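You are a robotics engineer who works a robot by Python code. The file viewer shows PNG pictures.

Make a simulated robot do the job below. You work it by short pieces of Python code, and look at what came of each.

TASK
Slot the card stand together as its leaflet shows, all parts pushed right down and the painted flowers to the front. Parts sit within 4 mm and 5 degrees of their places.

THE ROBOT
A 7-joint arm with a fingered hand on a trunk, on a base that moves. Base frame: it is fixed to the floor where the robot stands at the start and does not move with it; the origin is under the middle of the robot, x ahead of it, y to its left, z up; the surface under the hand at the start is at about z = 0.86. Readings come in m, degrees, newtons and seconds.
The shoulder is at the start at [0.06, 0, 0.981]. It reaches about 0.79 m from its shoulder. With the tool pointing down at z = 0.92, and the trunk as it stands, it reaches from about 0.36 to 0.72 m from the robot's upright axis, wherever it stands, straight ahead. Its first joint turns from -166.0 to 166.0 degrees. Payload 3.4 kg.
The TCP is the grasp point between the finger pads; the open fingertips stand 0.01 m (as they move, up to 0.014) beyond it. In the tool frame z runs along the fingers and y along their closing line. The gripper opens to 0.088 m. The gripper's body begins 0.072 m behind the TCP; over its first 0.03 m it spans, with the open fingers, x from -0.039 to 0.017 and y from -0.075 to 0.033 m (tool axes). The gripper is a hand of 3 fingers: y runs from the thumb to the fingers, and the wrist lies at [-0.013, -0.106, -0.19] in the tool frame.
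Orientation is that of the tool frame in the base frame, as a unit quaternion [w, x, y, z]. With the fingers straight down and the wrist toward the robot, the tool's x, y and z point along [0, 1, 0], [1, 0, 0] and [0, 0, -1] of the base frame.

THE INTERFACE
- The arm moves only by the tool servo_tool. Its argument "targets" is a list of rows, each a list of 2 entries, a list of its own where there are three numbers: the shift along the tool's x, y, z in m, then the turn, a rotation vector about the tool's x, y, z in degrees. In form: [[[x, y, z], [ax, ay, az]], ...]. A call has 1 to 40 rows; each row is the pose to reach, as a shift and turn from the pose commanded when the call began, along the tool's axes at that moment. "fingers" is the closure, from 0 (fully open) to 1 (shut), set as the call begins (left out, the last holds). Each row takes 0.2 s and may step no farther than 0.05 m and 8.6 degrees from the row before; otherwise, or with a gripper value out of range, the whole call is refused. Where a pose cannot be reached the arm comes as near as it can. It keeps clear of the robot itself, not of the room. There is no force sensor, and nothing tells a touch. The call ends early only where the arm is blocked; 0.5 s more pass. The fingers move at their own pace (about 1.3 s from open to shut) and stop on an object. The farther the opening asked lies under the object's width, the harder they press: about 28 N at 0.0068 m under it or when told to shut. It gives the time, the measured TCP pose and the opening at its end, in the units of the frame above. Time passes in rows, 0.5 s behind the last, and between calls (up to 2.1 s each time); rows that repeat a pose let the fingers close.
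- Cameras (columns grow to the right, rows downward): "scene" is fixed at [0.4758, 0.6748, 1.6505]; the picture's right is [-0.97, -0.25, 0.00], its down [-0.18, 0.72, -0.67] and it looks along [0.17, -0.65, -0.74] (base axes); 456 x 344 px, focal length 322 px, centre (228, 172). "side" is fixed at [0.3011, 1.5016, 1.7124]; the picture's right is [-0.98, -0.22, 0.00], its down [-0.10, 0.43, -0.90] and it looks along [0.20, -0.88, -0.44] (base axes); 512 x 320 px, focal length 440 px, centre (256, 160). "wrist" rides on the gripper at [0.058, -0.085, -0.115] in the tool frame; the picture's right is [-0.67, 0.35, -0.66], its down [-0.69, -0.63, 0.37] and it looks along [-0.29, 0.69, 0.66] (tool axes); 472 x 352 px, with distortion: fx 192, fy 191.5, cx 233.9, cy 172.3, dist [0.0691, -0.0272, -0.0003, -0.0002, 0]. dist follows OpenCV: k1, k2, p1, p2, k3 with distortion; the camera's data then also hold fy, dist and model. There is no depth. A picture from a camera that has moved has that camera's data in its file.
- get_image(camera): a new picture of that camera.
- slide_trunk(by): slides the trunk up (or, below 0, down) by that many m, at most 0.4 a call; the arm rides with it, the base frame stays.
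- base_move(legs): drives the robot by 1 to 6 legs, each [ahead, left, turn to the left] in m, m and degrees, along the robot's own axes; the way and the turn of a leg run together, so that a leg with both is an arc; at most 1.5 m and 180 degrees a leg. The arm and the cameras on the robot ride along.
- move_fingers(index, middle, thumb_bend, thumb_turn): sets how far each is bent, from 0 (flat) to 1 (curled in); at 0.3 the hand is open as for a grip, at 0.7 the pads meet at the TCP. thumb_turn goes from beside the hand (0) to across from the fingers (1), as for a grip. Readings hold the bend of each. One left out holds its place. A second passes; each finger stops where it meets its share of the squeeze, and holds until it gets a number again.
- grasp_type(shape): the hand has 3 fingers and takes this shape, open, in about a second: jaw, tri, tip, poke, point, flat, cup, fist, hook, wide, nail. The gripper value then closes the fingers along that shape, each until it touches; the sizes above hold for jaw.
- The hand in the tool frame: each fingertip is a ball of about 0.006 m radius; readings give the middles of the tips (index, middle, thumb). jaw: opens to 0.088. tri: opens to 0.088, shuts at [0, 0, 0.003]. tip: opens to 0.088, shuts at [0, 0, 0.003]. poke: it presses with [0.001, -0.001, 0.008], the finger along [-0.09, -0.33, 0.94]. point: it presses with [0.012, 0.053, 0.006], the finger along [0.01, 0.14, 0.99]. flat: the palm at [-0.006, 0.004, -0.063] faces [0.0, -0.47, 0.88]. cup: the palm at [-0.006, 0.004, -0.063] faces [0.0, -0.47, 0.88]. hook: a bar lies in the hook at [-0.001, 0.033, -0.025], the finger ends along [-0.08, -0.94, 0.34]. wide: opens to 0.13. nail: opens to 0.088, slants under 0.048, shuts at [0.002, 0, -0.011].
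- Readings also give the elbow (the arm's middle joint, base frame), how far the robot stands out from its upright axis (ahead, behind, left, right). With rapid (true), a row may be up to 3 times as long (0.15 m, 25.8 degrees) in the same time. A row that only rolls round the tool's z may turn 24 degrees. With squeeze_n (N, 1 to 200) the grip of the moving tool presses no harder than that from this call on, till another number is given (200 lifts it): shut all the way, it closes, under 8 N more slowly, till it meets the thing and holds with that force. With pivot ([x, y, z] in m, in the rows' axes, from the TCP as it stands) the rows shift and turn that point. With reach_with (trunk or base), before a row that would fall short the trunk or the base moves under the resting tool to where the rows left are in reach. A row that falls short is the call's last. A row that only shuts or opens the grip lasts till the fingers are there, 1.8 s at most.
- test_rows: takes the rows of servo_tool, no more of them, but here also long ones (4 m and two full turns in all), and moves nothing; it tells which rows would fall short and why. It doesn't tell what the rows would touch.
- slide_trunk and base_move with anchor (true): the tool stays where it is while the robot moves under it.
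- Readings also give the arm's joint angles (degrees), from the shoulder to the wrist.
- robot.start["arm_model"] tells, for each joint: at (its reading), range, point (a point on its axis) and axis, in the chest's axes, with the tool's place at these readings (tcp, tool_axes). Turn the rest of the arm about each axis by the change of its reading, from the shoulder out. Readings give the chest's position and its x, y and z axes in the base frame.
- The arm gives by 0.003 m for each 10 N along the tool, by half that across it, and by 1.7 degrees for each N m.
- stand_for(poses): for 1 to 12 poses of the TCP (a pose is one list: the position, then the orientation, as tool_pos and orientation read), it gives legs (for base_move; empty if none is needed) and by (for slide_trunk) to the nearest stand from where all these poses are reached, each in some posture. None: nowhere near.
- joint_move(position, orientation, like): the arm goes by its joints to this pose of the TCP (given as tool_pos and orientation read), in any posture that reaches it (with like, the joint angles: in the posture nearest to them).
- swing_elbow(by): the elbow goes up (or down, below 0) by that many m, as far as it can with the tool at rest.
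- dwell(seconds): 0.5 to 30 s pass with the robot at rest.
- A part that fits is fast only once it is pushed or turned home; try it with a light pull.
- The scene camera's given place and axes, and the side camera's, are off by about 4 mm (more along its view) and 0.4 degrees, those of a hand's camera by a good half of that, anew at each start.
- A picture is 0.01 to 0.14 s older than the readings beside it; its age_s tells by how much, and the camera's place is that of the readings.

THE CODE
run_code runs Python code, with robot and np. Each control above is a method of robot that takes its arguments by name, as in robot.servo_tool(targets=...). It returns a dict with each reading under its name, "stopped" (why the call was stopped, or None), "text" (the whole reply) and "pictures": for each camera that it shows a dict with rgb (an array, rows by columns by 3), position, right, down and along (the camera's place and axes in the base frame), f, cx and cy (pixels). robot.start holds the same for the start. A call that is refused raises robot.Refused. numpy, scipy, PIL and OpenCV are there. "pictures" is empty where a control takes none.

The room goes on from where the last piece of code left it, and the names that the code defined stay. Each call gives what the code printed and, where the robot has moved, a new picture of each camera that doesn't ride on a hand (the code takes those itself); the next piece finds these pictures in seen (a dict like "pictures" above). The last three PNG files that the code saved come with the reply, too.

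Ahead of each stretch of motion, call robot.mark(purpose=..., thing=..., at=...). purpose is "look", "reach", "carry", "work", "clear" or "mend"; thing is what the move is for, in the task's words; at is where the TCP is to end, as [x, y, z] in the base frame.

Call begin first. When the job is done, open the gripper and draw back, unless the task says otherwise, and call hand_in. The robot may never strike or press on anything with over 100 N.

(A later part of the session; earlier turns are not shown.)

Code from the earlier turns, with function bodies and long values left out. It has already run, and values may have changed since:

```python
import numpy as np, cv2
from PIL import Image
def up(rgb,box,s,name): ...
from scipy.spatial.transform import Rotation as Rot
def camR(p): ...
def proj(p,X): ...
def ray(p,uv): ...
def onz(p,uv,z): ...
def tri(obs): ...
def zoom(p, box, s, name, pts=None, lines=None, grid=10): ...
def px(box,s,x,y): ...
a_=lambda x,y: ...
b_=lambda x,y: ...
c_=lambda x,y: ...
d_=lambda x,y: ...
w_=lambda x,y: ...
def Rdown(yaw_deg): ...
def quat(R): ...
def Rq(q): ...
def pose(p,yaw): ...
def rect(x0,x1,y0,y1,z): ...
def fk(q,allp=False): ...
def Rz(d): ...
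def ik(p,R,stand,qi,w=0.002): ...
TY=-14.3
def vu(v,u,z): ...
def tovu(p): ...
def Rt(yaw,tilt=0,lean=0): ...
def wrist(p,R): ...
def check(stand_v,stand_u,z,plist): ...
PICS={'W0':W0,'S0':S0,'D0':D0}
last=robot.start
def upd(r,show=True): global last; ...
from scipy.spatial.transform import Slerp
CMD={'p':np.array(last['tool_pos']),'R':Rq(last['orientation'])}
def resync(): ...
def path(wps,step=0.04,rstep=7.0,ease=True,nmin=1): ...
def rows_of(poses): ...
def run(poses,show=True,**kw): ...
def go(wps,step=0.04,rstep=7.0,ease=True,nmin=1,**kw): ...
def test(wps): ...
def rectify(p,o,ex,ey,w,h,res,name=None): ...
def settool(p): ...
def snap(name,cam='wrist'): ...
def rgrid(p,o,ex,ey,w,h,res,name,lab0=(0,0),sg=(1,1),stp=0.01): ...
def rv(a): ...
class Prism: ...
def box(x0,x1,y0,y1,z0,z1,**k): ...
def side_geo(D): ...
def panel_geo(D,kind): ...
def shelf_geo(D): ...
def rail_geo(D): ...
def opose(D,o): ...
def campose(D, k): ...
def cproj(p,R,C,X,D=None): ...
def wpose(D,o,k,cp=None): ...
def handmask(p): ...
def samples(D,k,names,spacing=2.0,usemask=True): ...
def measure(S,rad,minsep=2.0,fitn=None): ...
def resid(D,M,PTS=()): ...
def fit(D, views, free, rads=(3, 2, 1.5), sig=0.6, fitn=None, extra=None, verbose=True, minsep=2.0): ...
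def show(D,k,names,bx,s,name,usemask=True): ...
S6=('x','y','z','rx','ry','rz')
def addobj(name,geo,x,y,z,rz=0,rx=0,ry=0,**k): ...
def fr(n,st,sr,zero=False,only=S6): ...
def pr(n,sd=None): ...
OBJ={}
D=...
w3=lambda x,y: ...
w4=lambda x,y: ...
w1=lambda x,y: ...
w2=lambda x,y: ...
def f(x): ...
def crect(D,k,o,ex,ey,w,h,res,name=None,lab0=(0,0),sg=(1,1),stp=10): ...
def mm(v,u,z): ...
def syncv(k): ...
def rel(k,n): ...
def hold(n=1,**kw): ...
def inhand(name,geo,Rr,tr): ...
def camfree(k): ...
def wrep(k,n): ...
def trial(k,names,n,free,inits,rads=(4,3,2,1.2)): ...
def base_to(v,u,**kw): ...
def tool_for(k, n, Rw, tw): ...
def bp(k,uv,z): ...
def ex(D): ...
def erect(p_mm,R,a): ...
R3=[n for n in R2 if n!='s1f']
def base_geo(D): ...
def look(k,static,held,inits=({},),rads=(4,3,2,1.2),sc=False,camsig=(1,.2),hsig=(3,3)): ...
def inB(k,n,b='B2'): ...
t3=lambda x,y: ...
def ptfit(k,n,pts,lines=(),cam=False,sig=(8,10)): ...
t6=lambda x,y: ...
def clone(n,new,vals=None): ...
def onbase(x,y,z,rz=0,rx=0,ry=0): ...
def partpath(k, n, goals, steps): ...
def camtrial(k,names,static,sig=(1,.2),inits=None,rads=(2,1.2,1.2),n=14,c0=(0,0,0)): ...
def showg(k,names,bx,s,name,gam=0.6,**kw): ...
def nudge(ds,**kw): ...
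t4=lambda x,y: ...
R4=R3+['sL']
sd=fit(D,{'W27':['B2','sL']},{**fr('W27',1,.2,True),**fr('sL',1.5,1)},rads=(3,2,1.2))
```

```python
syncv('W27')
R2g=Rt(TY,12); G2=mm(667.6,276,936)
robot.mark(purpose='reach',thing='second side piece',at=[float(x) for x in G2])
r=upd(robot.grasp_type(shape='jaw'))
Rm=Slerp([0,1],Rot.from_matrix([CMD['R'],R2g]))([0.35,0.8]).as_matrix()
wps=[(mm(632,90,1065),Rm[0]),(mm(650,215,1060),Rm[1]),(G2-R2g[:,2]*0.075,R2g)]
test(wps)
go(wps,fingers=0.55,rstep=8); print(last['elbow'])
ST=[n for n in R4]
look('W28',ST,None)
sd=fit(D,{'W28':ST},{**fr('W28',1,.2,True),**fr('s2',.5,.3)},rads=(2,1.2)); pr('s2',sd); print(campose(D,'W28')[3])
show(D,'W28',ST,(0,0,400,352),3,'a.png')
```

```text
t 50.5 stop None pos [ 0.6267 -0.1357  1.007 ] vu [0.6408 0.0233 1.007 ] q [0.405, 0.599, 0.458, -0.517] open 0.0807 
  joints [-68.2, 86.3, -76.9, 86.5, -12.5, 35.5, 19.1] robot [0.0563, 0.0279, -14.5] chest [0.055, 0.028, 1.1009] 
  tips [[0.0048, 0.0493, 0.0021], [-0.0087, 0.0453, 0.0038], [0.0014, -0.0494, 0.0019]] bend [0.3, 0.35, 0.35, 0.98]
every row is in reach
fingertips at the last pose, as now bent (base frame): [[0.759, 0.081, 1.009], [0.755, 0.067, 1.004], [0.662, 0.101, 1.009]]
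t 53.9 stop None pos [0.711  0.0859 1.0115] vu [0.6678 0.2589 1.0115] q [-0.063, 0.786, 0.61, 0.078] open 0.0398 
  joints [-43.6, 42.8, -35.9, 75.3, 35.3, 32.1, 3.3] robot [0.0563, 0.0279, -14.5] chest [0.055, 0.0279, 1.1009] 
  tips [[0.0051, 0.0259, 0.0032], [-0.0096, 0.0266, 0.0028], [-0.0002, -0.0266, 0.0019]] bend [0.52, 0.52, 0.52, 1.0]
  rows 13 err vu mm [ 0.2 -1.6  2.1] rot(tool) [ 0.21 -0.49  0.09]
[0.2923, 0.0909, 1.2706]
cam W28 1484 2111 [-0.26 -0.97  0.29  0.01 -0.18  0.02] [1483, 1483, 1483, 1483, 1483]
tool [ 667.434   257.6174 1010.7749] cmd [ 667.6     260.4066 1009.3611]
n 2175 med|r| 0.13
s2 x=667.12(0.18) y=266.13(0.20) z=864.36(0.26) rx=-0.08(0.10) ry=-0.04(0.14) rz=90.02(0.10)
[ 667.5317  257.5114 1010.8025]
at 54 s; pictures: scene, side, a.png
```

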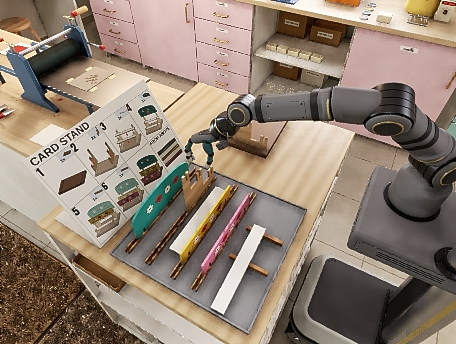

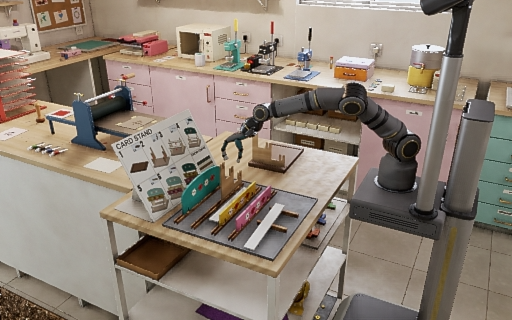

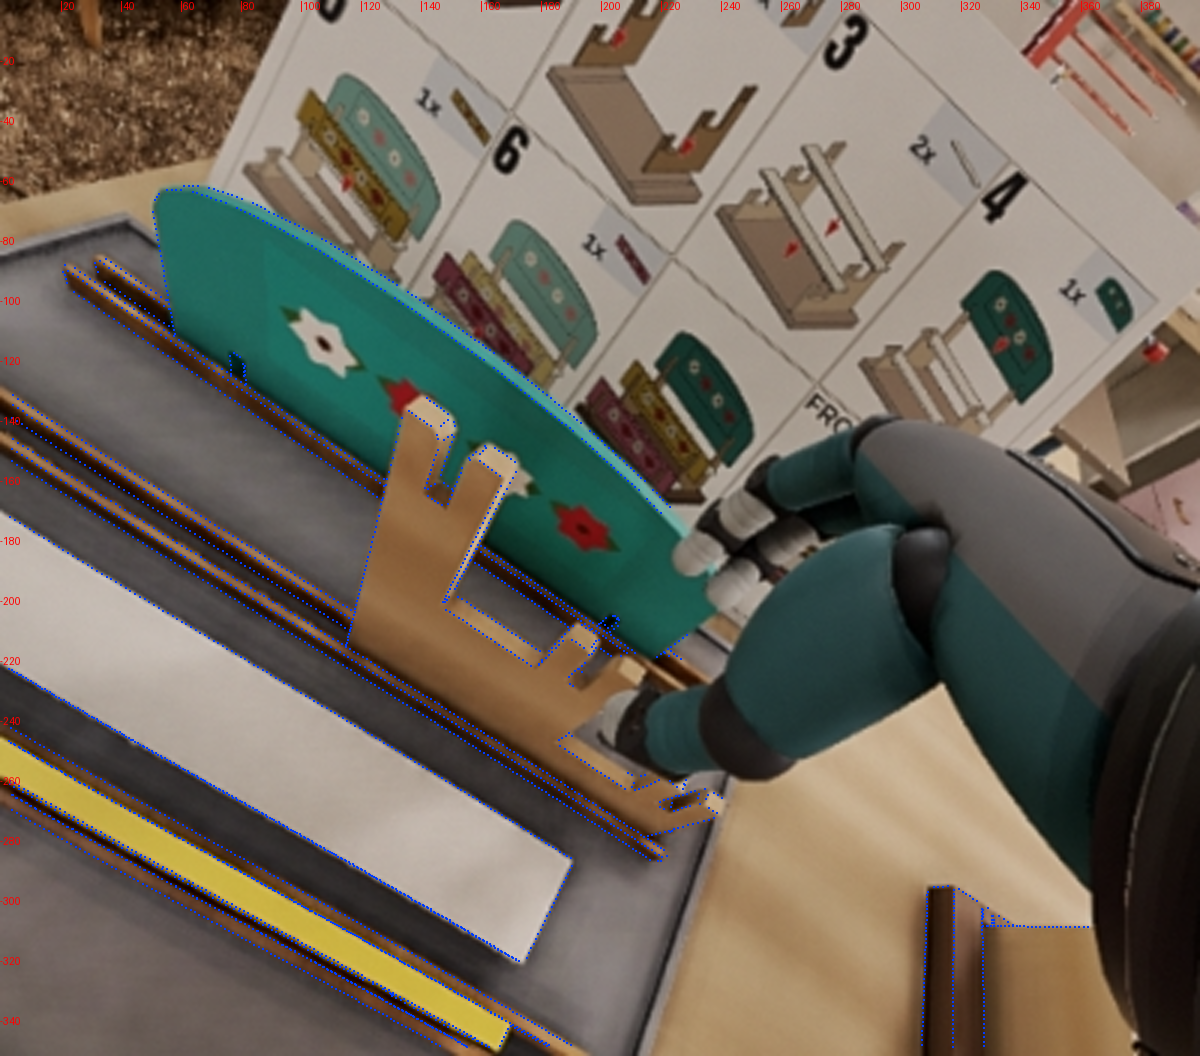

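```python
syncv('W28')
G2=mm(667.9,277,936)
go([(G2,R2g)],step=0.025)
hold(1,fingers=1.0,squeeze_n=8)
snap('W29')
ST=[n for n in R4 if n!='s2']
camtrial('W29',R4,ST,n=4)
inhand('s2h','side',*rel('W29','s2'))
TW=[{},{'rx':-1},{'rx':1},{'rz':1},{'rz':-1},{'rx':-2,'y':0},{'y':1},{'y':-1}]
trial('W29',ST+['s2h'],'s2h',fr('s2h',3,3),TW,rads=(3,2,1.2)); wrep('W29','s2h'); print(campose(D,'W29')[3])
def planey(n,ax=1):
    Rr,tr=opose(D,OBJ[n]); return round((Rr[:,ax]@tr)/Rr[1,ax],2)
print(planey('s2h'))
show(D,'W29',ST+['s2h'],(60,40,400,352),4,'a.png',usemask=False)
```

```text
t 55.4 stop None pos [0.7157 0.1055 0.935 ] vu [0.6675 0.279  0.935 ] q [-0.064, 0.785, 0.61, 0.084] open 0.0398 
  joints [-41.8, 50.2, -29.7, 76.1, 38.6, 22.4, 2.0] robot [0.0563, 0.0279, -14.5] chest [0.0551, 0.0279, 1.1009] 
  tips [[0.0051, 0.0259, 0.0032], [-0.0096, 0.0266, 0.0028], [-0.0002, -0.0266, 0.0019]] bend [0.52, 0.52, 0.52, 1.0]
  rows 5 err vu mm [-0.4  2.  -1. ] rot(tool) [-0.11  0.13 -0.01]
t 57.6 stop None pos [0.7158 0.1054 0.9352] vu [0.6676 0.2789 0.9352] q [-0.063, 0.785, 0.611, 0.084] open 0.0005 
  joints [-41.8, 50.2, -29.7, 76.1, 38.6, 22.4, 2.0] robot [0.0563, 0.0279, -14.5] chest [0.0551, 0.0279, 1.1009] 
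  tips [[0.0051, 0.0053, 0.0039], [-0.0087, 0.0049, 0.0035], [-0.0004, -0.0091, 0.0029]] bend [0.7, 0.7, 0.68, 1.0]
  rows 1 err vu mm [-0.3  1.9 -0.8] rot(tool) [-0.2   0.05 -0.11]
cam W29 1339 1888 [ 0.12 -1.34  0.17  0.11 -0.19  0.01] [1339, 1339, 1339, 1327]
{} 255.4 421 [-27.03, -1.15, 65.53, -0.58, -0.07, 0.02]
{'rx': -1} 255.3 421 [-27.02, -1.14, 65.53, -0.59, -0.06, 0.03]
{'rx': 1} 255.5 422 [-27.03, -1.15, 65.53, -0.58, -0.07, 0.02]
{'rz': 1} 255.6 421 [-27.03, -1.15, 65.53, -0.59, -0.07, 0.03]
{'rz': -1} 255.5 421 [-27.03, -1.15, 65.53, -0.58, -0.07, 0.02]
{'rx': -2, 'y': 0} 214.8 361 [-28.22, -1.17, 67.38, -0.43, -0.37, -0.49]
{'y': 1} 255.4 421 [-27.02, -1.14, 65.53, -0.59, -0.06, 0.03]
{'y': -1} 255.6 422 [-27.03, -1.16, 65.53, -0.58, -0.07, 0.02]
s2h in W29 pos [666.71 266.02 864.9 ] yaw,pitch,roll [89.88  0.14 -0.6 ]
[667.9112 278.8878 934.6007]
-1.91
at 58 s; pictures: scene, side, a.png
```

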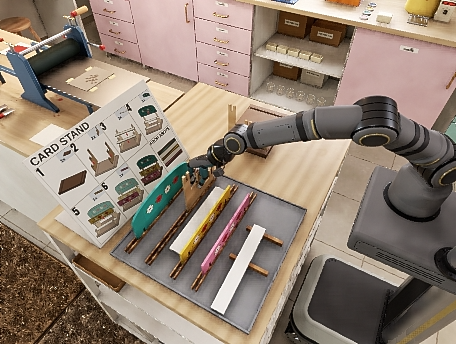

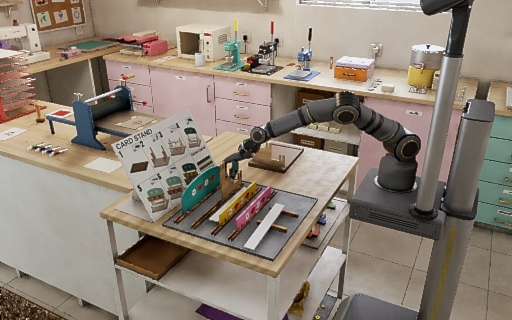

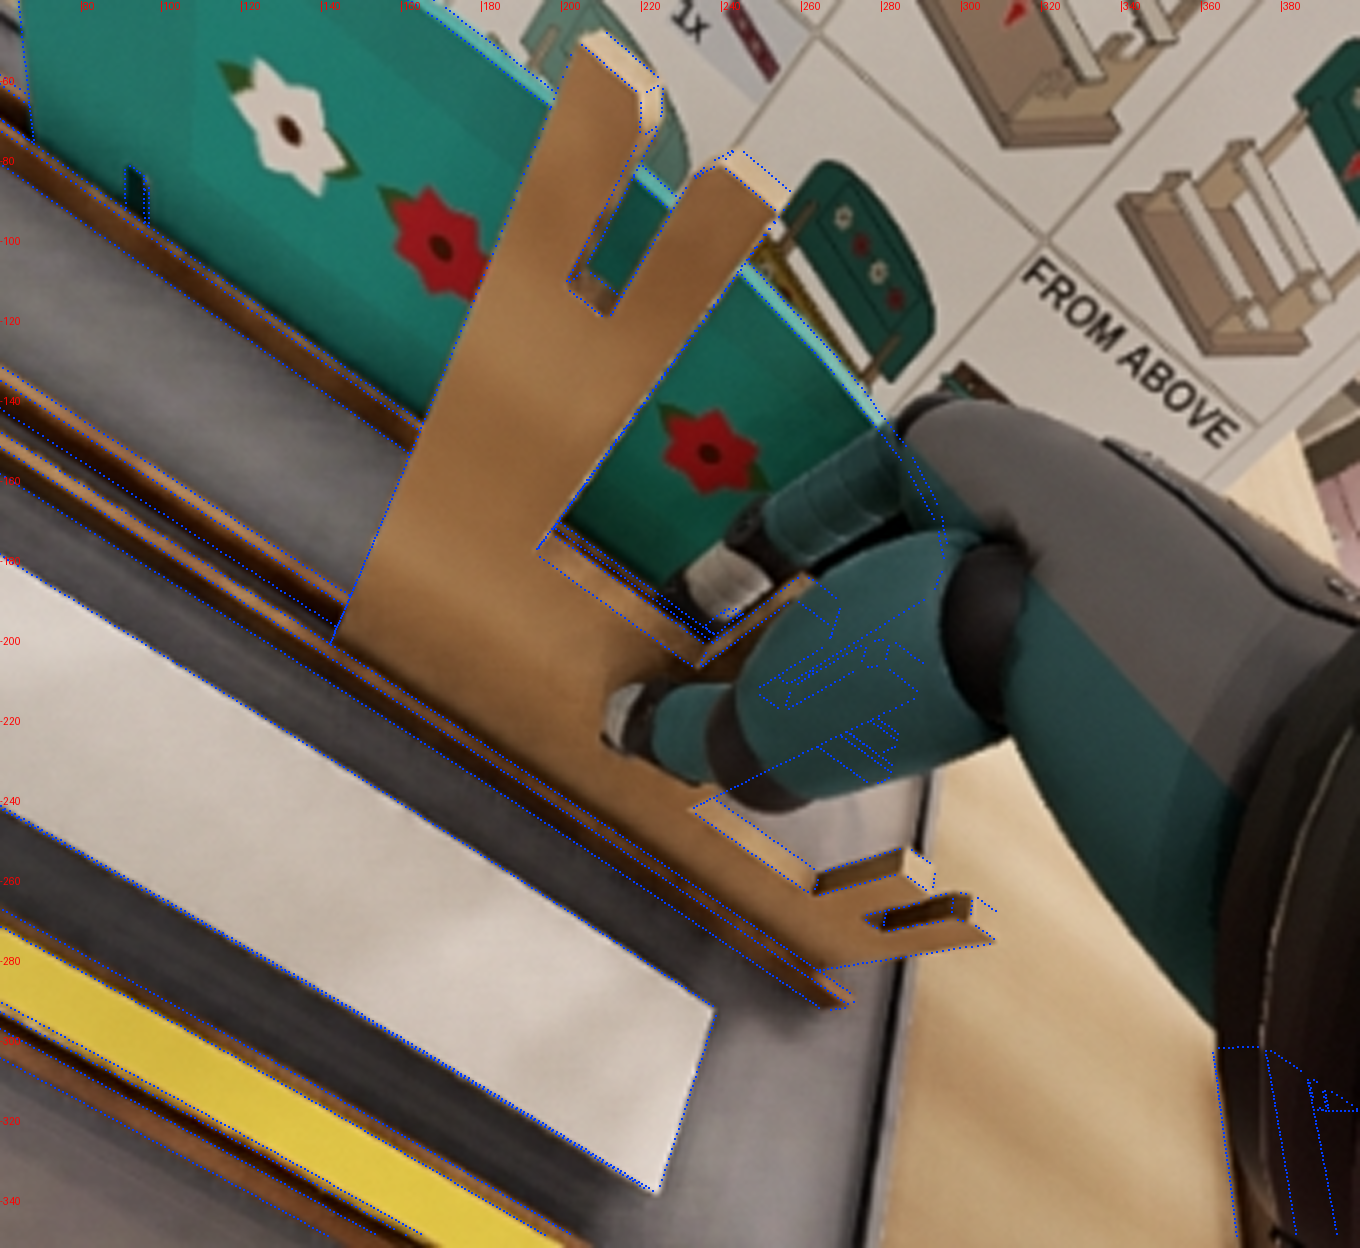

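```python
hold(1,fingers=0.96,squeeze_n=12)
snap('W30')
for a in S6: D['W30.'+a]=D['W29.'+a]
trial('W30',ST+['s2h'],'s2h',fr('s2h',3,3),[{},{'rx':0.6},{'y':1}],rads=(3,2,1.2)); wrep('W30','s2h')
a=[cv2.resize(PICS[k]['rgb'][160:250,195:285],None,fx=7,fy=7,interpolation=cv2.INTER_CUBIC) for k in ('W29','W30')]
Image.fromarray(np.hstack(a)).save('a.png')
```

```text
t 58.2 stop None pos [0.7157 0.1055 0.9354] vu [0.6675 0.279  0.9354] q [-0.063, 0.785, 0.611, 0.084] open 0.0028 
  joints [-41.8, 50.2, -29.7, 76.1, 38.6, 22.4, 2.0] robot [0.0563, 0.0279, -14.5] chest [0.055, 0.0279, 1.1009] 
  tips [[0.0048, 0.0065, 0.0037], [-0.0096, 0.0069, 0.0034], [0.0002, -0.0118, 0.0035]] bend [0.7, 0.68, 0.68, 1.0]
  rows 1 err vu mm [-0.4  2.  -0.6] rot(tool) [-0.2   0.05 -0.11]
{} 257.2 410 [-26.9, -0.88, 65.71, -0.78, -0.03, 0.03]
{'rx': 0.6} 257.3 410 [-26.9, -0.88, 65.71, -0.78, -0.03, 0.03]
{'y': 1} 257.2 410 [-26.9, -0.87, 65.71, -0.79, -0.03, 0.03]
s2h in W30 pos [666.99 266.18 864.94] yaw,pitch,roll [89.82  0.1  -0.8 ]
at 58 s; pictures: scene, side, a.png
```

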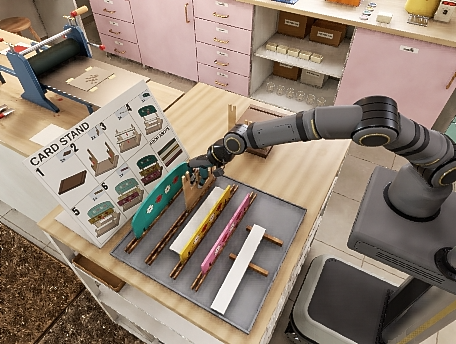

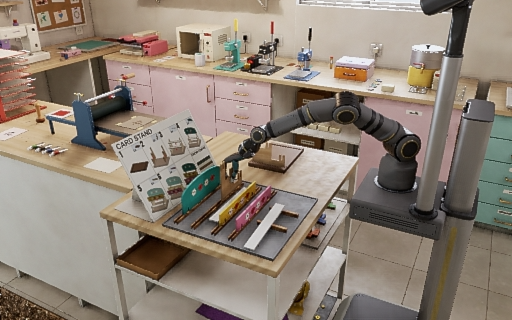

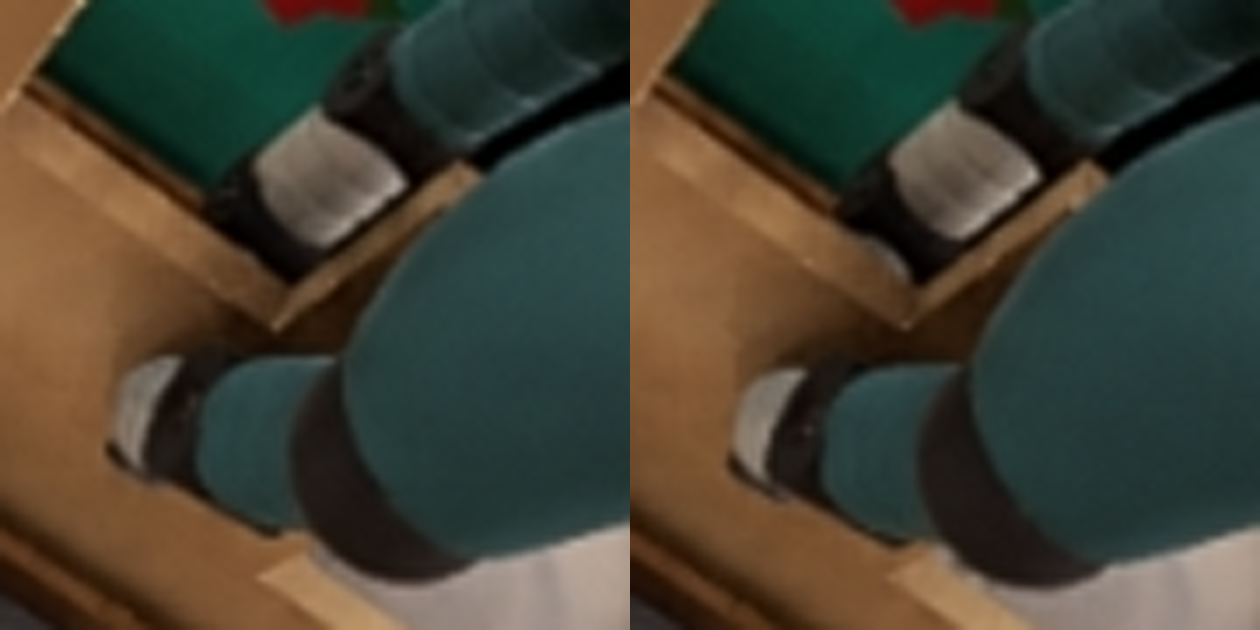

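```python
hold(1,fingers=1.0,squeeze_n=10)
robot.mark(purpose='carry',thing='second side piece',at=[float(x) for x in mm(665,-211,934)])
p0=tovu(CMD['p'])*1000
ps=[(mm(p0[0]-dv,p0[1]-du,p0[2]+dz),CMD['R']) for dv,du,dz in ((0,0,3),(0,0,10),(0,0,22),(0,0,40),(2,4,60),(8,18,76),(18,42,86),(30,70,90),(40,92,90),(44,100,90))]
run(ps)
look('W31',ST,'s2h',TW+[{'ry':1.5,'x':1.7},{'ry':-1.5,'x':-1.7}],rads=(3,2,1.2)); print(planey('s2h'))
show(D,'W31',ST+['s2h'],(60,20,400,352),4,'a.png',usemask=False)
```

```text
t 59.0 stop None pos [0.7158 0.1055 0.9351] vu [0.6676 0.279  0.9351] q [-0.063, 0.785, 0.611, 0.084] open 0.0009 
  joints [-41.8, 50.2, -29.7, 76.1, 38.6, 22.4, 2.0] robot [0.0563, 0.0279, -14.5] chest [0.0551, 0.0279, 1.1009] 
  tips [[0.0048, 0.0056, 0.0033], [-0.0087, 0.0062, 0.0041], [-0.0005, -0.008, 0.0027]] bend [0.7, 0.7, 0.68, 1.0]
  rows 1 err vu mm [-0.3  2.  -0.9] rot(tool) [-0.2   0.05 -0.11]
t 61.5 stop None pos [0.6477 0.0201 1.0253] vu [0.6227 0.1795 1.0253] q [-0.064, 0.785, 0.611, 0.085] open 0.0013 
  joints [-38.9, 26.0, -33.0, 96.6, 37.2, 25.8, -11.4] robot [0.0563, 0.0279, -14.5] chest [0.0543, 0.0278, 1.1017] 
  tips [[0.0048, 0.0056, 0.0033], [-0.01, 0.0047, 0.0038], [-0.0005, -0.008, 0.0027]] bend [0.7, 0.7, 0.69, 1.0]
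  rows 10 err vu mm [-1.2  2.5 -0.7] rot(tool) [-0.18  0.21 -0.11]
{} 213.8 454 [-26.7, -1.35, 67.27, -0.51, 0.99, 2.22]
{'rx': -1} 314.4 480 [-25.54, -2.06, 65.76, -0.17, 1.33, 2.42]
{'rx': 1} 145.1 284 [-26.08, 0.99, 68.25, 0.77, 1.28, -0.27]
{'rz': 1} 198.2 341 [-26.88, -1.47, 66.92, -0.36, 0.42, 2.63]
{'rz': -1} 108.9 251 [-26.35, -0.14, 69.5, -0.27, 1.32, 1.04]
{'rx': -2, 'y': 0} 271.1 435 [-25.69, -1.96, 65.95, -0.28, 1.28, 2.33]
{'y': 1} 141.3 285 [-26.07, 1.1, 68.21, 0.7, 1.29, -0.29]
{'y': -1} 211.8 452 [-26.68, -1.35, 67.27, -0.52, 1.0, 2.21]
{'ry': 1.5, 'x': 1.7} 217.5 460 [-26.67, -1.35, 67.28, -0.52, 1.02, 2.21]
{'ry': -1.5, 'x': -1.7} 134.7 270 [-26.7, -1.69, 66.32, -0.97, -1.15, 3.04]
cam W31 1406 1918 [ 0.37 -1.02 -0.58 -0.03  0.17 -0.11] [1405, 1405, 1405, 1405, 1405]
tool [ 622.3998  178.1193 1024.7053] cmd [ 623.9  177.  1026. ]
s2h in W31 pos [620.46 167.15 955.02] yaw,pitch,roll [87.72 -1.58  0.25]
-1.2
at 62 s; pictures: scene, side, a.png
```

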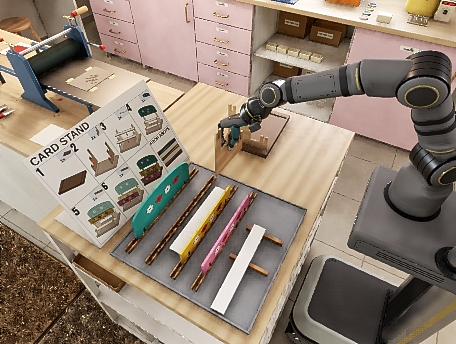

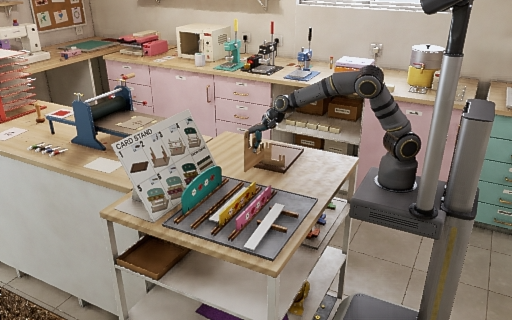

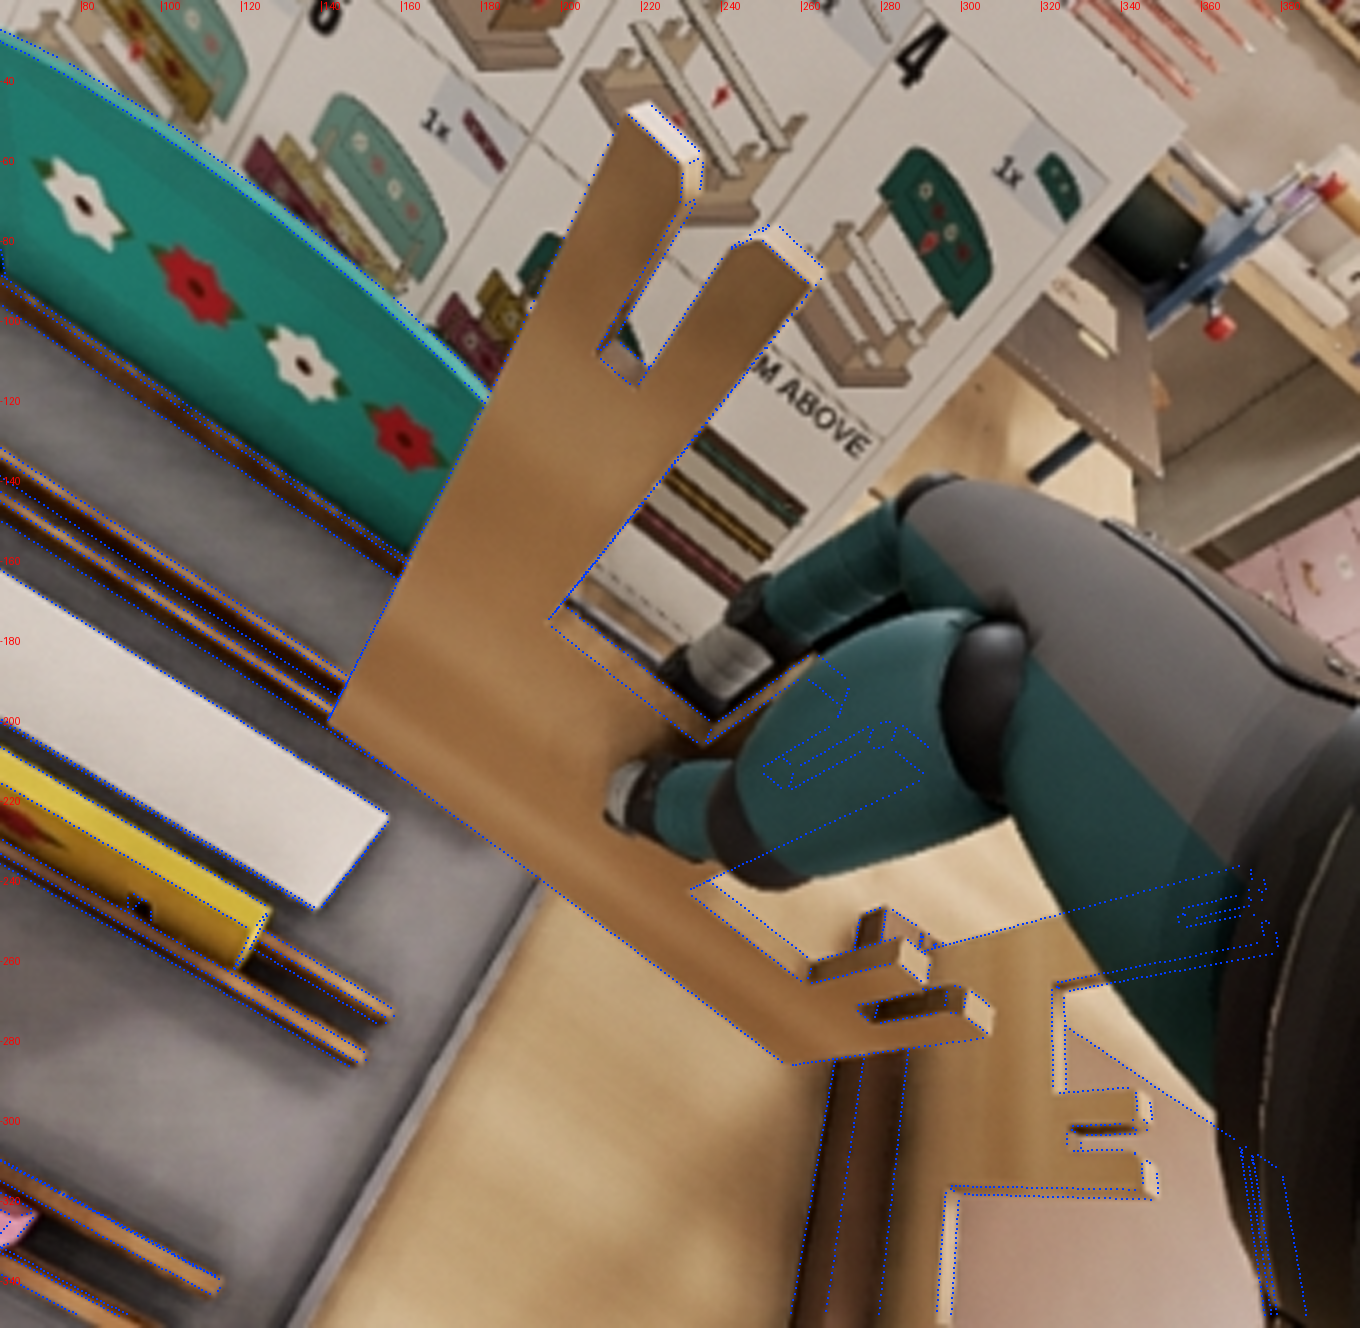

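```python
syncv('W31')
pH,RH=tool_for('W31','s2h',*onbase(0,-100,16))
sl=Slerp([0,1],Rot.from_matrix([CMD['R'],RH])); Rs_=sl([0.3,0.62,0.9]).as_matrix()
wps=[(mm(575,110,1032),Rs_[0]),(mm(550,25,1035),Rs_[1]),(mm(562,-85,1025),Rs_[2])]
test(wps+[(pH+[0,0,0.02],RH),(pH-[0,0,0.035],RH)])
go(wps,rstep=5.5,step=0.03); print(last['elbow'])
SB=['B2','sL']
look('W32',SB,'s2h',TW+[{'ry':1.5,'x':1.7},{'ry':-1.5,'x':-1.7}],rads=(3,2,1.2)); print(planey('s2h'))
show(D,'W32',SB+['s2h'],(0,20,400,352),3,'a.png',usemask=False)
```

```text
every row is in reach
fingertips at the last pose, as now bent (base frame): [[0.6, -0.376, 0.925], [0.585, -0.373, 0.921], [0.597, -0.361, 0.924]]
t 65.0 stop None pos [ 0.5243 -0.2213  1.026 ] vu [ 0.5627 -0.0849  1.026 ] q [0.001, 0.996, -0.006, 0.094] open 0.0 
  joints [-56.1, 45.1, -80.3, 105.6, 23.3, 38.9, 55.6] robot [0.0563, 0.0279, -14.5] chest [0.0544, 0.0276, 1.1015] 
  tips [[0.0062, 0.0062, 0.0042], [-0.0092, 0.0053, 0.0039], [-0.0005, -0.008, 0.0027]] bend [0.69, 0.7, 0.7, 1.0]
  rows 15 err vu mm [0.7 0.1 1. ] rot(tool) [ 0.18 -0.03 -0.45]
[0.2762, 0.1122, 1.2805]
{} 254.1 419 [-27.4, -4.07, 65.26, 1.7, -0.61, 3.81]
{'rx': -1} 258.4 422 [-27.42, -4.06, 65.27, 1.72, -0.63, 3.85]
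{'rx': 1} 239.3 378 [-27.31, -4.08, 65.34, 1.62, -0.31, 3.53]
{'rz': 1} 258.5 422 [-27.42, -4.06, 65.27, 1.72, -0.63, 3.85]
{'rz': -1} 258.4 422 [-27.42, -4.06, 65.27, 1.72, -0.63, 3.85]
{'rx': -2, 'y': 0} 231.3 375 [-28.5, -3.48, 66.69, 1.44, -0.93, 3.64]
{'y': 1} 255.0 419 [-27.41, -4.06, 65.27, 1.71, -0.61, 3.82]
{'y': -1} 256.5 420 [-27.41, -4.06, 65.27, 1.72, -0.62, 3.83]
{'ry': 1.5, 'x': 1.7} 174.6 329 [-26.83, -4.23, 65.15, 1.84, 1.11, 2.88]
{'ry': -1.5, 'x': -1.7} 230.7 378 [-28.52, -3.48, 66.7, 1.46, -0.95, 3.67]
cam W32 274 470 [-1.71 -0.18  0.36  0.11  0.22  0.02] [273, 271, 270, 269, 269]
tool [ 561.3894  -84.2885 1026.3677] cmd [ 562.  -85. 1025.]
s2h in W32 pos [546.25 -83.61 957.09] yaw,pitch,roll [10.04  1.89  2.39]
-0.4
at 65 s; pictures: scene, side, a.png
```

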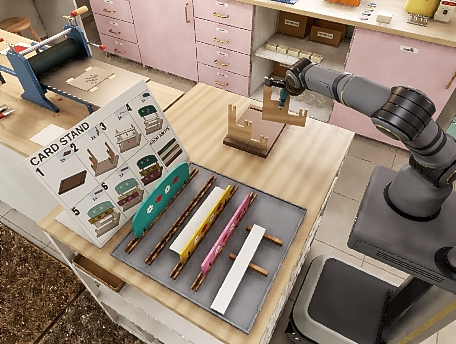

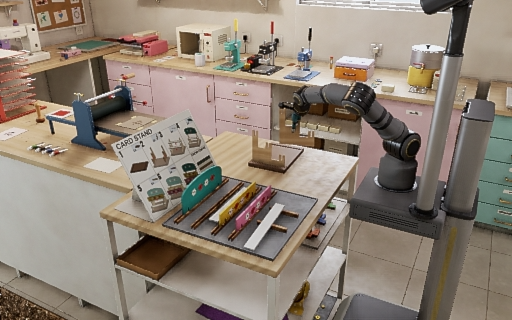

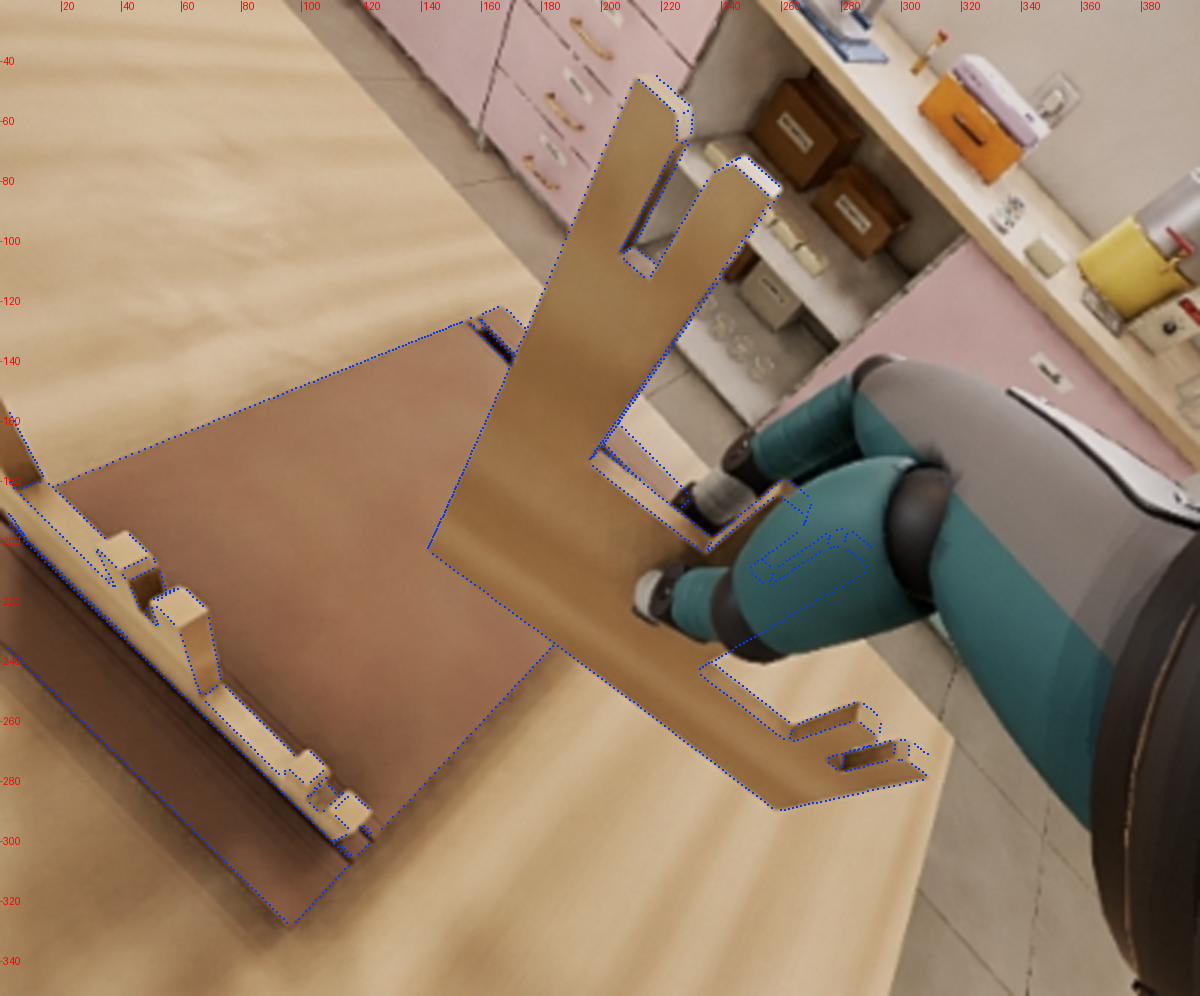

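```python
syncv('W32')
pH,RH=tool_for('W32','s2h',*onbase(-2.5,-100,10,ry=2))
go([((CMD['p']+pH)/2+[0,0,0.012],Slerp([0,1],Rot.from_matrix([CMD['R'],RH]))(0.6).as_matrix()),(pH+[0,0,0.012],RH),(pH,RH)],step=0.025,rstep=4); print(last['elbow'])
look('W33',SB,'s2h',TW+[{'ry':1.5,'x':1.7},{'ry':-1.5,'x':-1.7},{'rx':1.5,'y':-1.7}],rads=(3,2,1.2)); print(planey('s2h')); inB('W33','s2h')
show(D,'W33',SB+['s2h'],(100,130,330,330),6,'a.png',usemask=False)
```

```text
t 68.0 stop None pos [ 0.5965 -0.3688  0.9562] vu [ 0.6691 -0.21    0.9562] q [0.031, 0.993, -0.074, 0.089] open 0.0 
  joints [-14.5, 69.1, -63.3, 62.1, 29.7, 45.8, 62.5] robot [0.0563, 0.0279, -14.5] chest [0.0546, 0.0273, 1.1015] 
  tips [[0.0058, 0.0063, 0.0026], [-0.0092, 0.0053, 0.0039], [-0.0005, -0.008, 0.0027]] bend [0.7, 0.7, 0.69, 1.0]
  rows 9 err vu mm [3.8 1.3 0.1] rot(tool) [-0.5  -0.21  0.05]
[0.3614, -0.0181, 1.1801]
{} 253.6 407 [-26.27, -4.46, 65.43, 2.14, 0.33, 3.55]
{'rx': -1} 156.6 318 [-27.32, -3.92, 66.4, 1.86, -0.5, 3.69]
{'rx': 1} 253.4 407 [-26.27, -4.46, 65.43, 2.14, 0.33, 3.55]
{'rz': 1} 253.5 407 [-26.26, -4.45, 65.44, 2.13, 0.33, 3.54]
{'rz': -1} 156.7 317 [-27.32, -3.92, 66.4, 1.86, -0.5, 3.69]
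{'rx': -2, 'y': 0} 153.7 308 [-27.3, -3.91, 66.38, 1.83, -0.49, 3.66]
{'y': 1} 253.3 407 [-26.27, -4.46, 65.43, 2.14, 0.33, 3.55]
{'y': -1} 228.6 359 [-26.68, -4.13, 66.01, 1.96, 0.22, 3.41]
{'ry': 1.5, 'x': 1.7} 253.3 407 [-26.26, -4.45, 65.43, 2.13, 0.34, 3.54]
{'ry': -1.5, 'x': -1.7} 151.2 310 [-27.33, -3.97, 66.46, 2.05, -0.61, 3.92]
{'rx': 1.5, 'y': -1.7} 253.4 407 [-26.27, -4.46, 65.43, 2.14, 0.33, 3.55]
cam W33 309 399 [-1.34  0.28 -1.1  -0.01 -0.09  0.08] [309, 309, 309, 309, 309]
tool [ 668.3609 -211.5707  954.9626] cmd [ 665.3501 -211.3289  956.1365]
s2h in W33 pos [ 654.35 -211.54  885.72] yaw,pitch,roll [2.56 1.24 0.16]
-0.46
s2h in base plate frame: pos [   1.42 -100.18    8.9 ] yaw,pitch,roll [0.34 1.24 0.16]
at 68 s; pictures: scene, side, a.png
```

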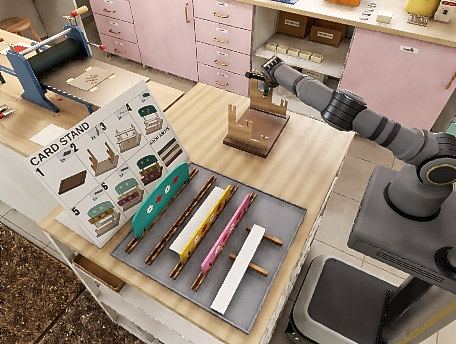

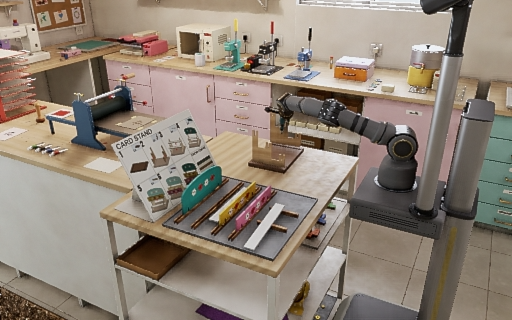

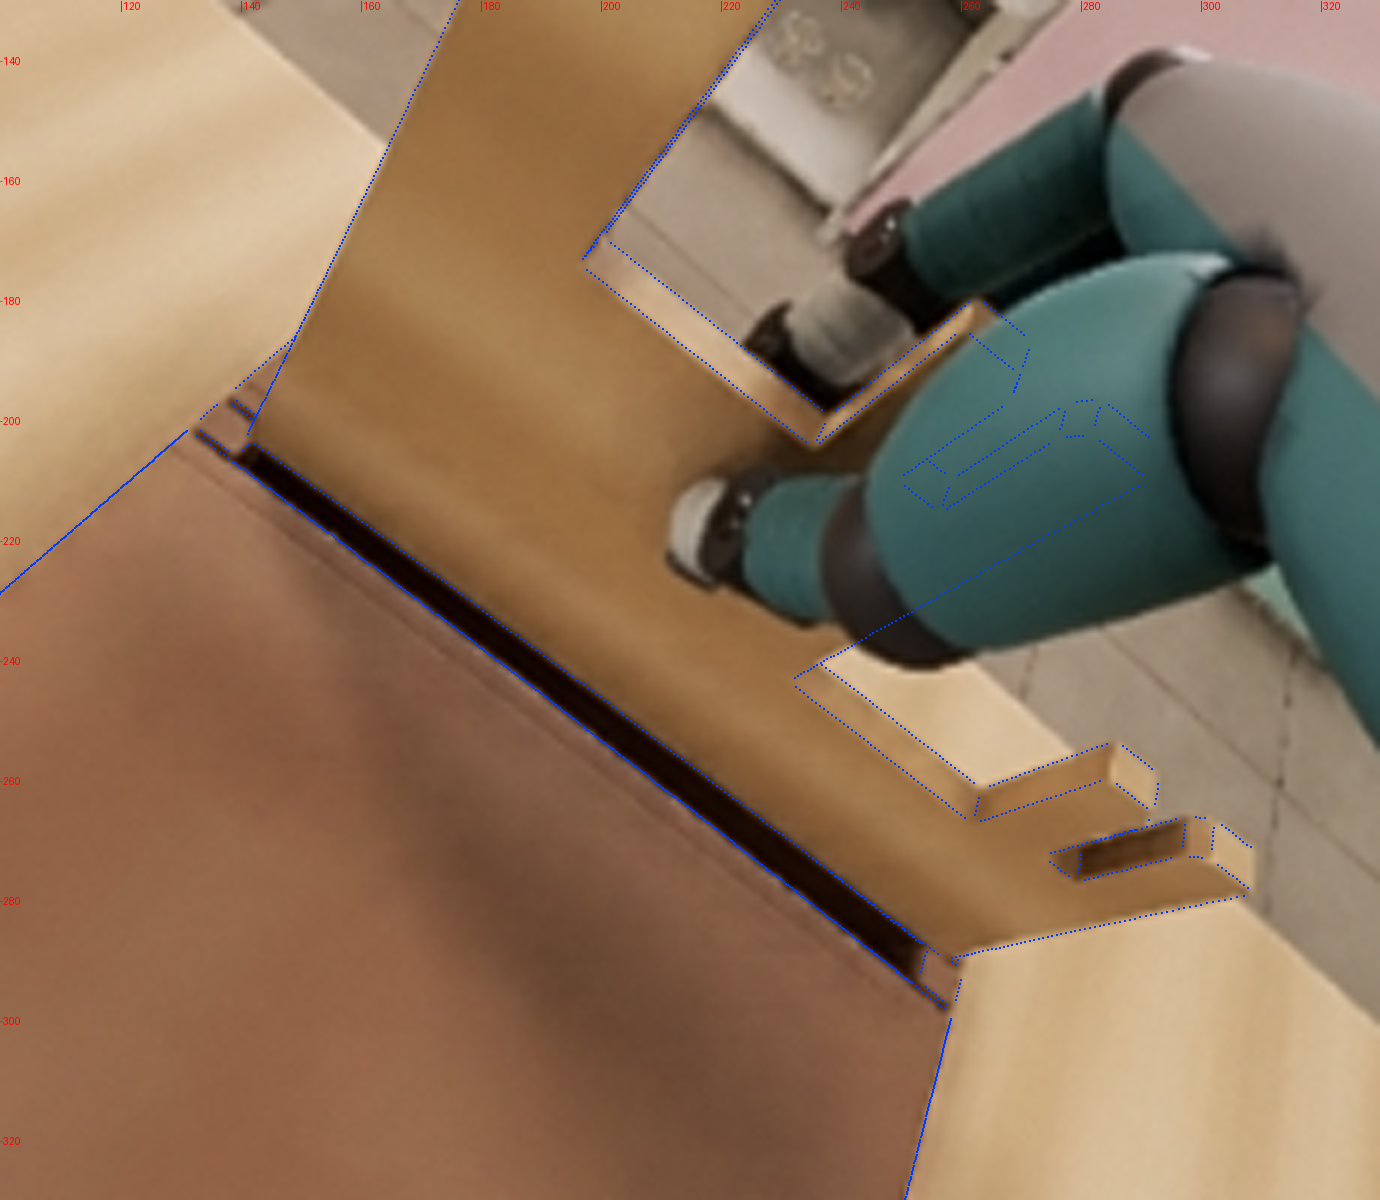

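```python
syncv('W33')
run(partpath('W33','s2h',[onbase(-2.5,-100,4.5,ry=2.2),onbase(-2.5,-100,-0.3,ry=2.2)],[(0.5,1),(0.55,1)]))
FINE=[{},{'rx':-.6},{'rx':.6},{'rz':.6},{'rz':-.6},{'ry':.8,'x':0.9},{'ry':-.8,'x':-0.9}]
look('W34',SB,'s2h',FINE,rads=(3,2,1.2)); inB('W34','s2h')
show(D,'W34',SB+['s2h'],(100,130,330,330),6,'a.png',usemask=False)
```

```text
t 69.1 stop None pos [ 0.5925 -0.3697  0.9475] vu [ 0.6655 -0.2119  0.9475] q [0.032, 0.993, -0.078, 0.085] open 0.0 
  joints [-14.7, 70.1, -63.3, 62.6, 29.5, 45.4, 63.3] robot [0.0563, 0.0279, -14.5] chest [0.0548, 0.0274, 1.1013] 
  tips [[0.0058, 0.0063, 0.0026], [-0.0092, 0.0053, 0.0039], [-0.0005, -0.008, 0.0027]] bend [0.7, 0.7, 0.69, 1.0]
  rows 4 err vu mm [-0.1 -0.5  2. ] rot(tool) [-0.28  0.5   0.21]
{} 284.0 435 [-26.13, -4.53, 65.42, 2.2, 0.45, 3.49]
{'rx': -0.6} 284.0 435 [-26.13, -4.53, 65.42, 2.2, 0.45, 3.49]
{'rx': 0.6} 284.0 435 [-26.13, -4.53, 65.42, 2.21, 0.45, 3.49]
{'rz': 0.6} 284.0 435 [-26.13, -4.53, 65.42, 2.2, 0.45, 3.49]
{'rz': -0.6} 284.0 435 [-26.13, -4.53, 65.42, 2.2, 0.45, 3.49]
{'ry': 0.8, 'x': 0.9} 283.8 434 [-26.13, -4.53, 65.42, 2.2, 0.45, 3.49]
{'ry': -0.8, 'x': -0.9} 284.0 436 [-26.13, -4.53, 65.42, 2.21, 0.45, 3.49]
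cam W34 290 397 [-0.24  0.05 -1.82 -0.05  0.15  0.02] [290, 290, 290, 290, 290]
tool [ 665.4993 -212.1552  946.4158] cmd [ 665.5796 -211.3816  945.5182]
s2h in W34 pos [ 651.2  -212.3   877.29] yaw,pitch,roll [ 2.06  1.48 -0.1 ]
s2h in base plate frame: pos [  -1.75 -100.82    0.48] yaw,pitch,roll [-0.16  1.48 -0.1 ]
at 69 s; pictures: scene, side, a.png
```

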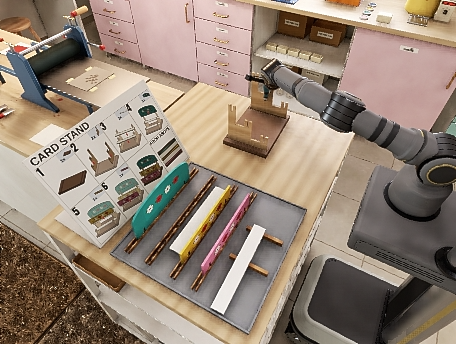

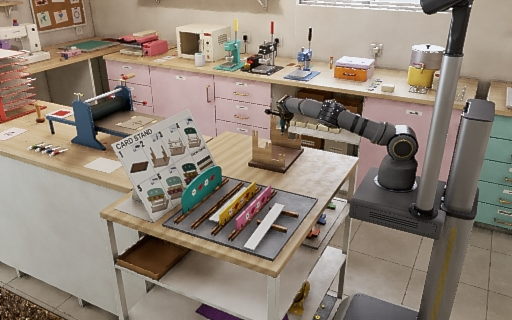

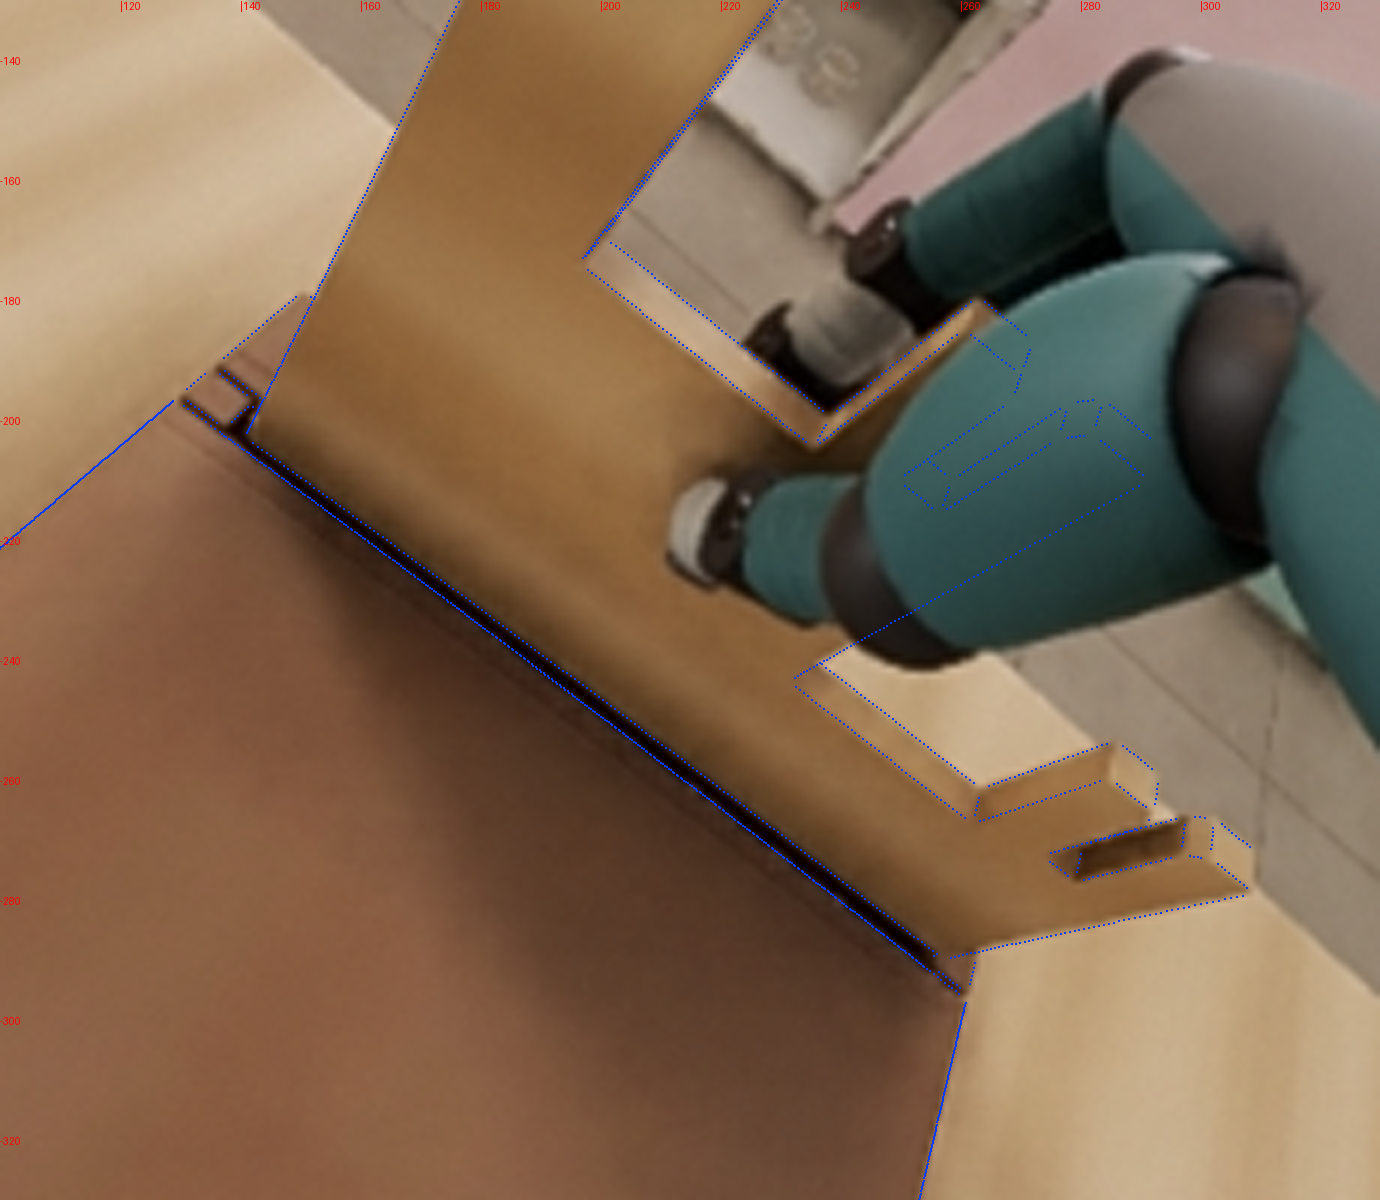

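```python
syncv('W34')
run(partpath('W34','s2h',[onbase(1.0,-100.1,-0.3,ry=1.5),onbase(1.0,-100,-4,ry=0.6),onbase(0.4,-100,-9,ry=0)],[(0.6,1),(0.5,1),(0.5,1)]))
look('W35',SB,'s2h',FINE+[{'ry':-2,'x':-2.2},{'ry':2,'x':2.2}],rads=(3,2,1.2)); inB('W35','s2h')
show(D,'W35',SB+['s2h'],(100,130,330,330),6,'a.png',usemask=False)
```

```text
t 70.6 stop None pos [ 0.5929 -0.3681  0.9358] vu [ 0.6654 -0.2102  0.9358] q [0.029, 0.993, -0.074, 0.092] open 0.0 
  joints [-15.1, 70.0, -62.4, 64.4, 30.2, 42.9, 62.9] robot [0.0563, 0.0279, -14.5] chest [0.055, 0.0275, 1.1013] 
  tips [[0.0058, 0.0063, 0.0026], [-0.0096, 0.0045, 0.0028], [0.0009, -0.0074, 0.0039]] bend [0.7, 0.7, 0.69, 1.0]
  rows 6 err vu mm [-0.4  1.1 -1.5] rot(tool) [ 0.37 -0.78 -0.33]
{} 102.1 221 [-28.5, -5.46, 62.89, 2.2, -0.7, 2.52]
{'rx': -0.6} 108.2 228 [-29.39, -5.06, 63.62, 2.33, -1.07, 2.9]
{'rx': 0.6} 102.9 216 [-28.43, -5.48, 62.84, 2.17, -0.65, 2.47]
{'rz': 0.6} 102.9 217 [-28.43, -5.48, 62.84, 2.17, -0.65, 2.47]
{'rz': -0.6} 101.6 222 [-28.5, -5.46, 62.89, 2.2, -0.71, 2.53]
{'ry': 0.8, 'x': 0.9} 107.4 218 [-28.83, -5.27, 63.15, 2.23, -0.3, 2.26]
{'ry': -0.8, 'x': -0.9} 109.9 244 [-29.49, -5.23, 63.57, 2.48, -1.13, 2.95]
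{'ry': -2, 'x': -2.2} 178.0 306 [-29.64, -4.53, 63.61, 1.85, -3.16, 4.34]
{'ry': 2, 'x': 2.2} 85.9 185 [-25.85, -4.78, 62.17, 0.81, 2.14, 0.9]
cam W35 184 312 [ 1.77 -2.15  1.35 -0.04 -0.03 -0.63] [169, 169, 169, 168, 168]
tool [ 668.032  -213.1837  941.2159] cmd [ 665.8384 -211.3976  937.2841]
s2h in W35 pos [ 650.8  -213.57  873.04] yaw,pitch,roll [ 2.21  4.35 -0.23]
s2h in base plate frame: pos [  -2.2  -102.07   -3.78] yaw,pitch,roll [-0.01  4.35 -0.23]
at 71 s; pictures: scene, side, a.png
```

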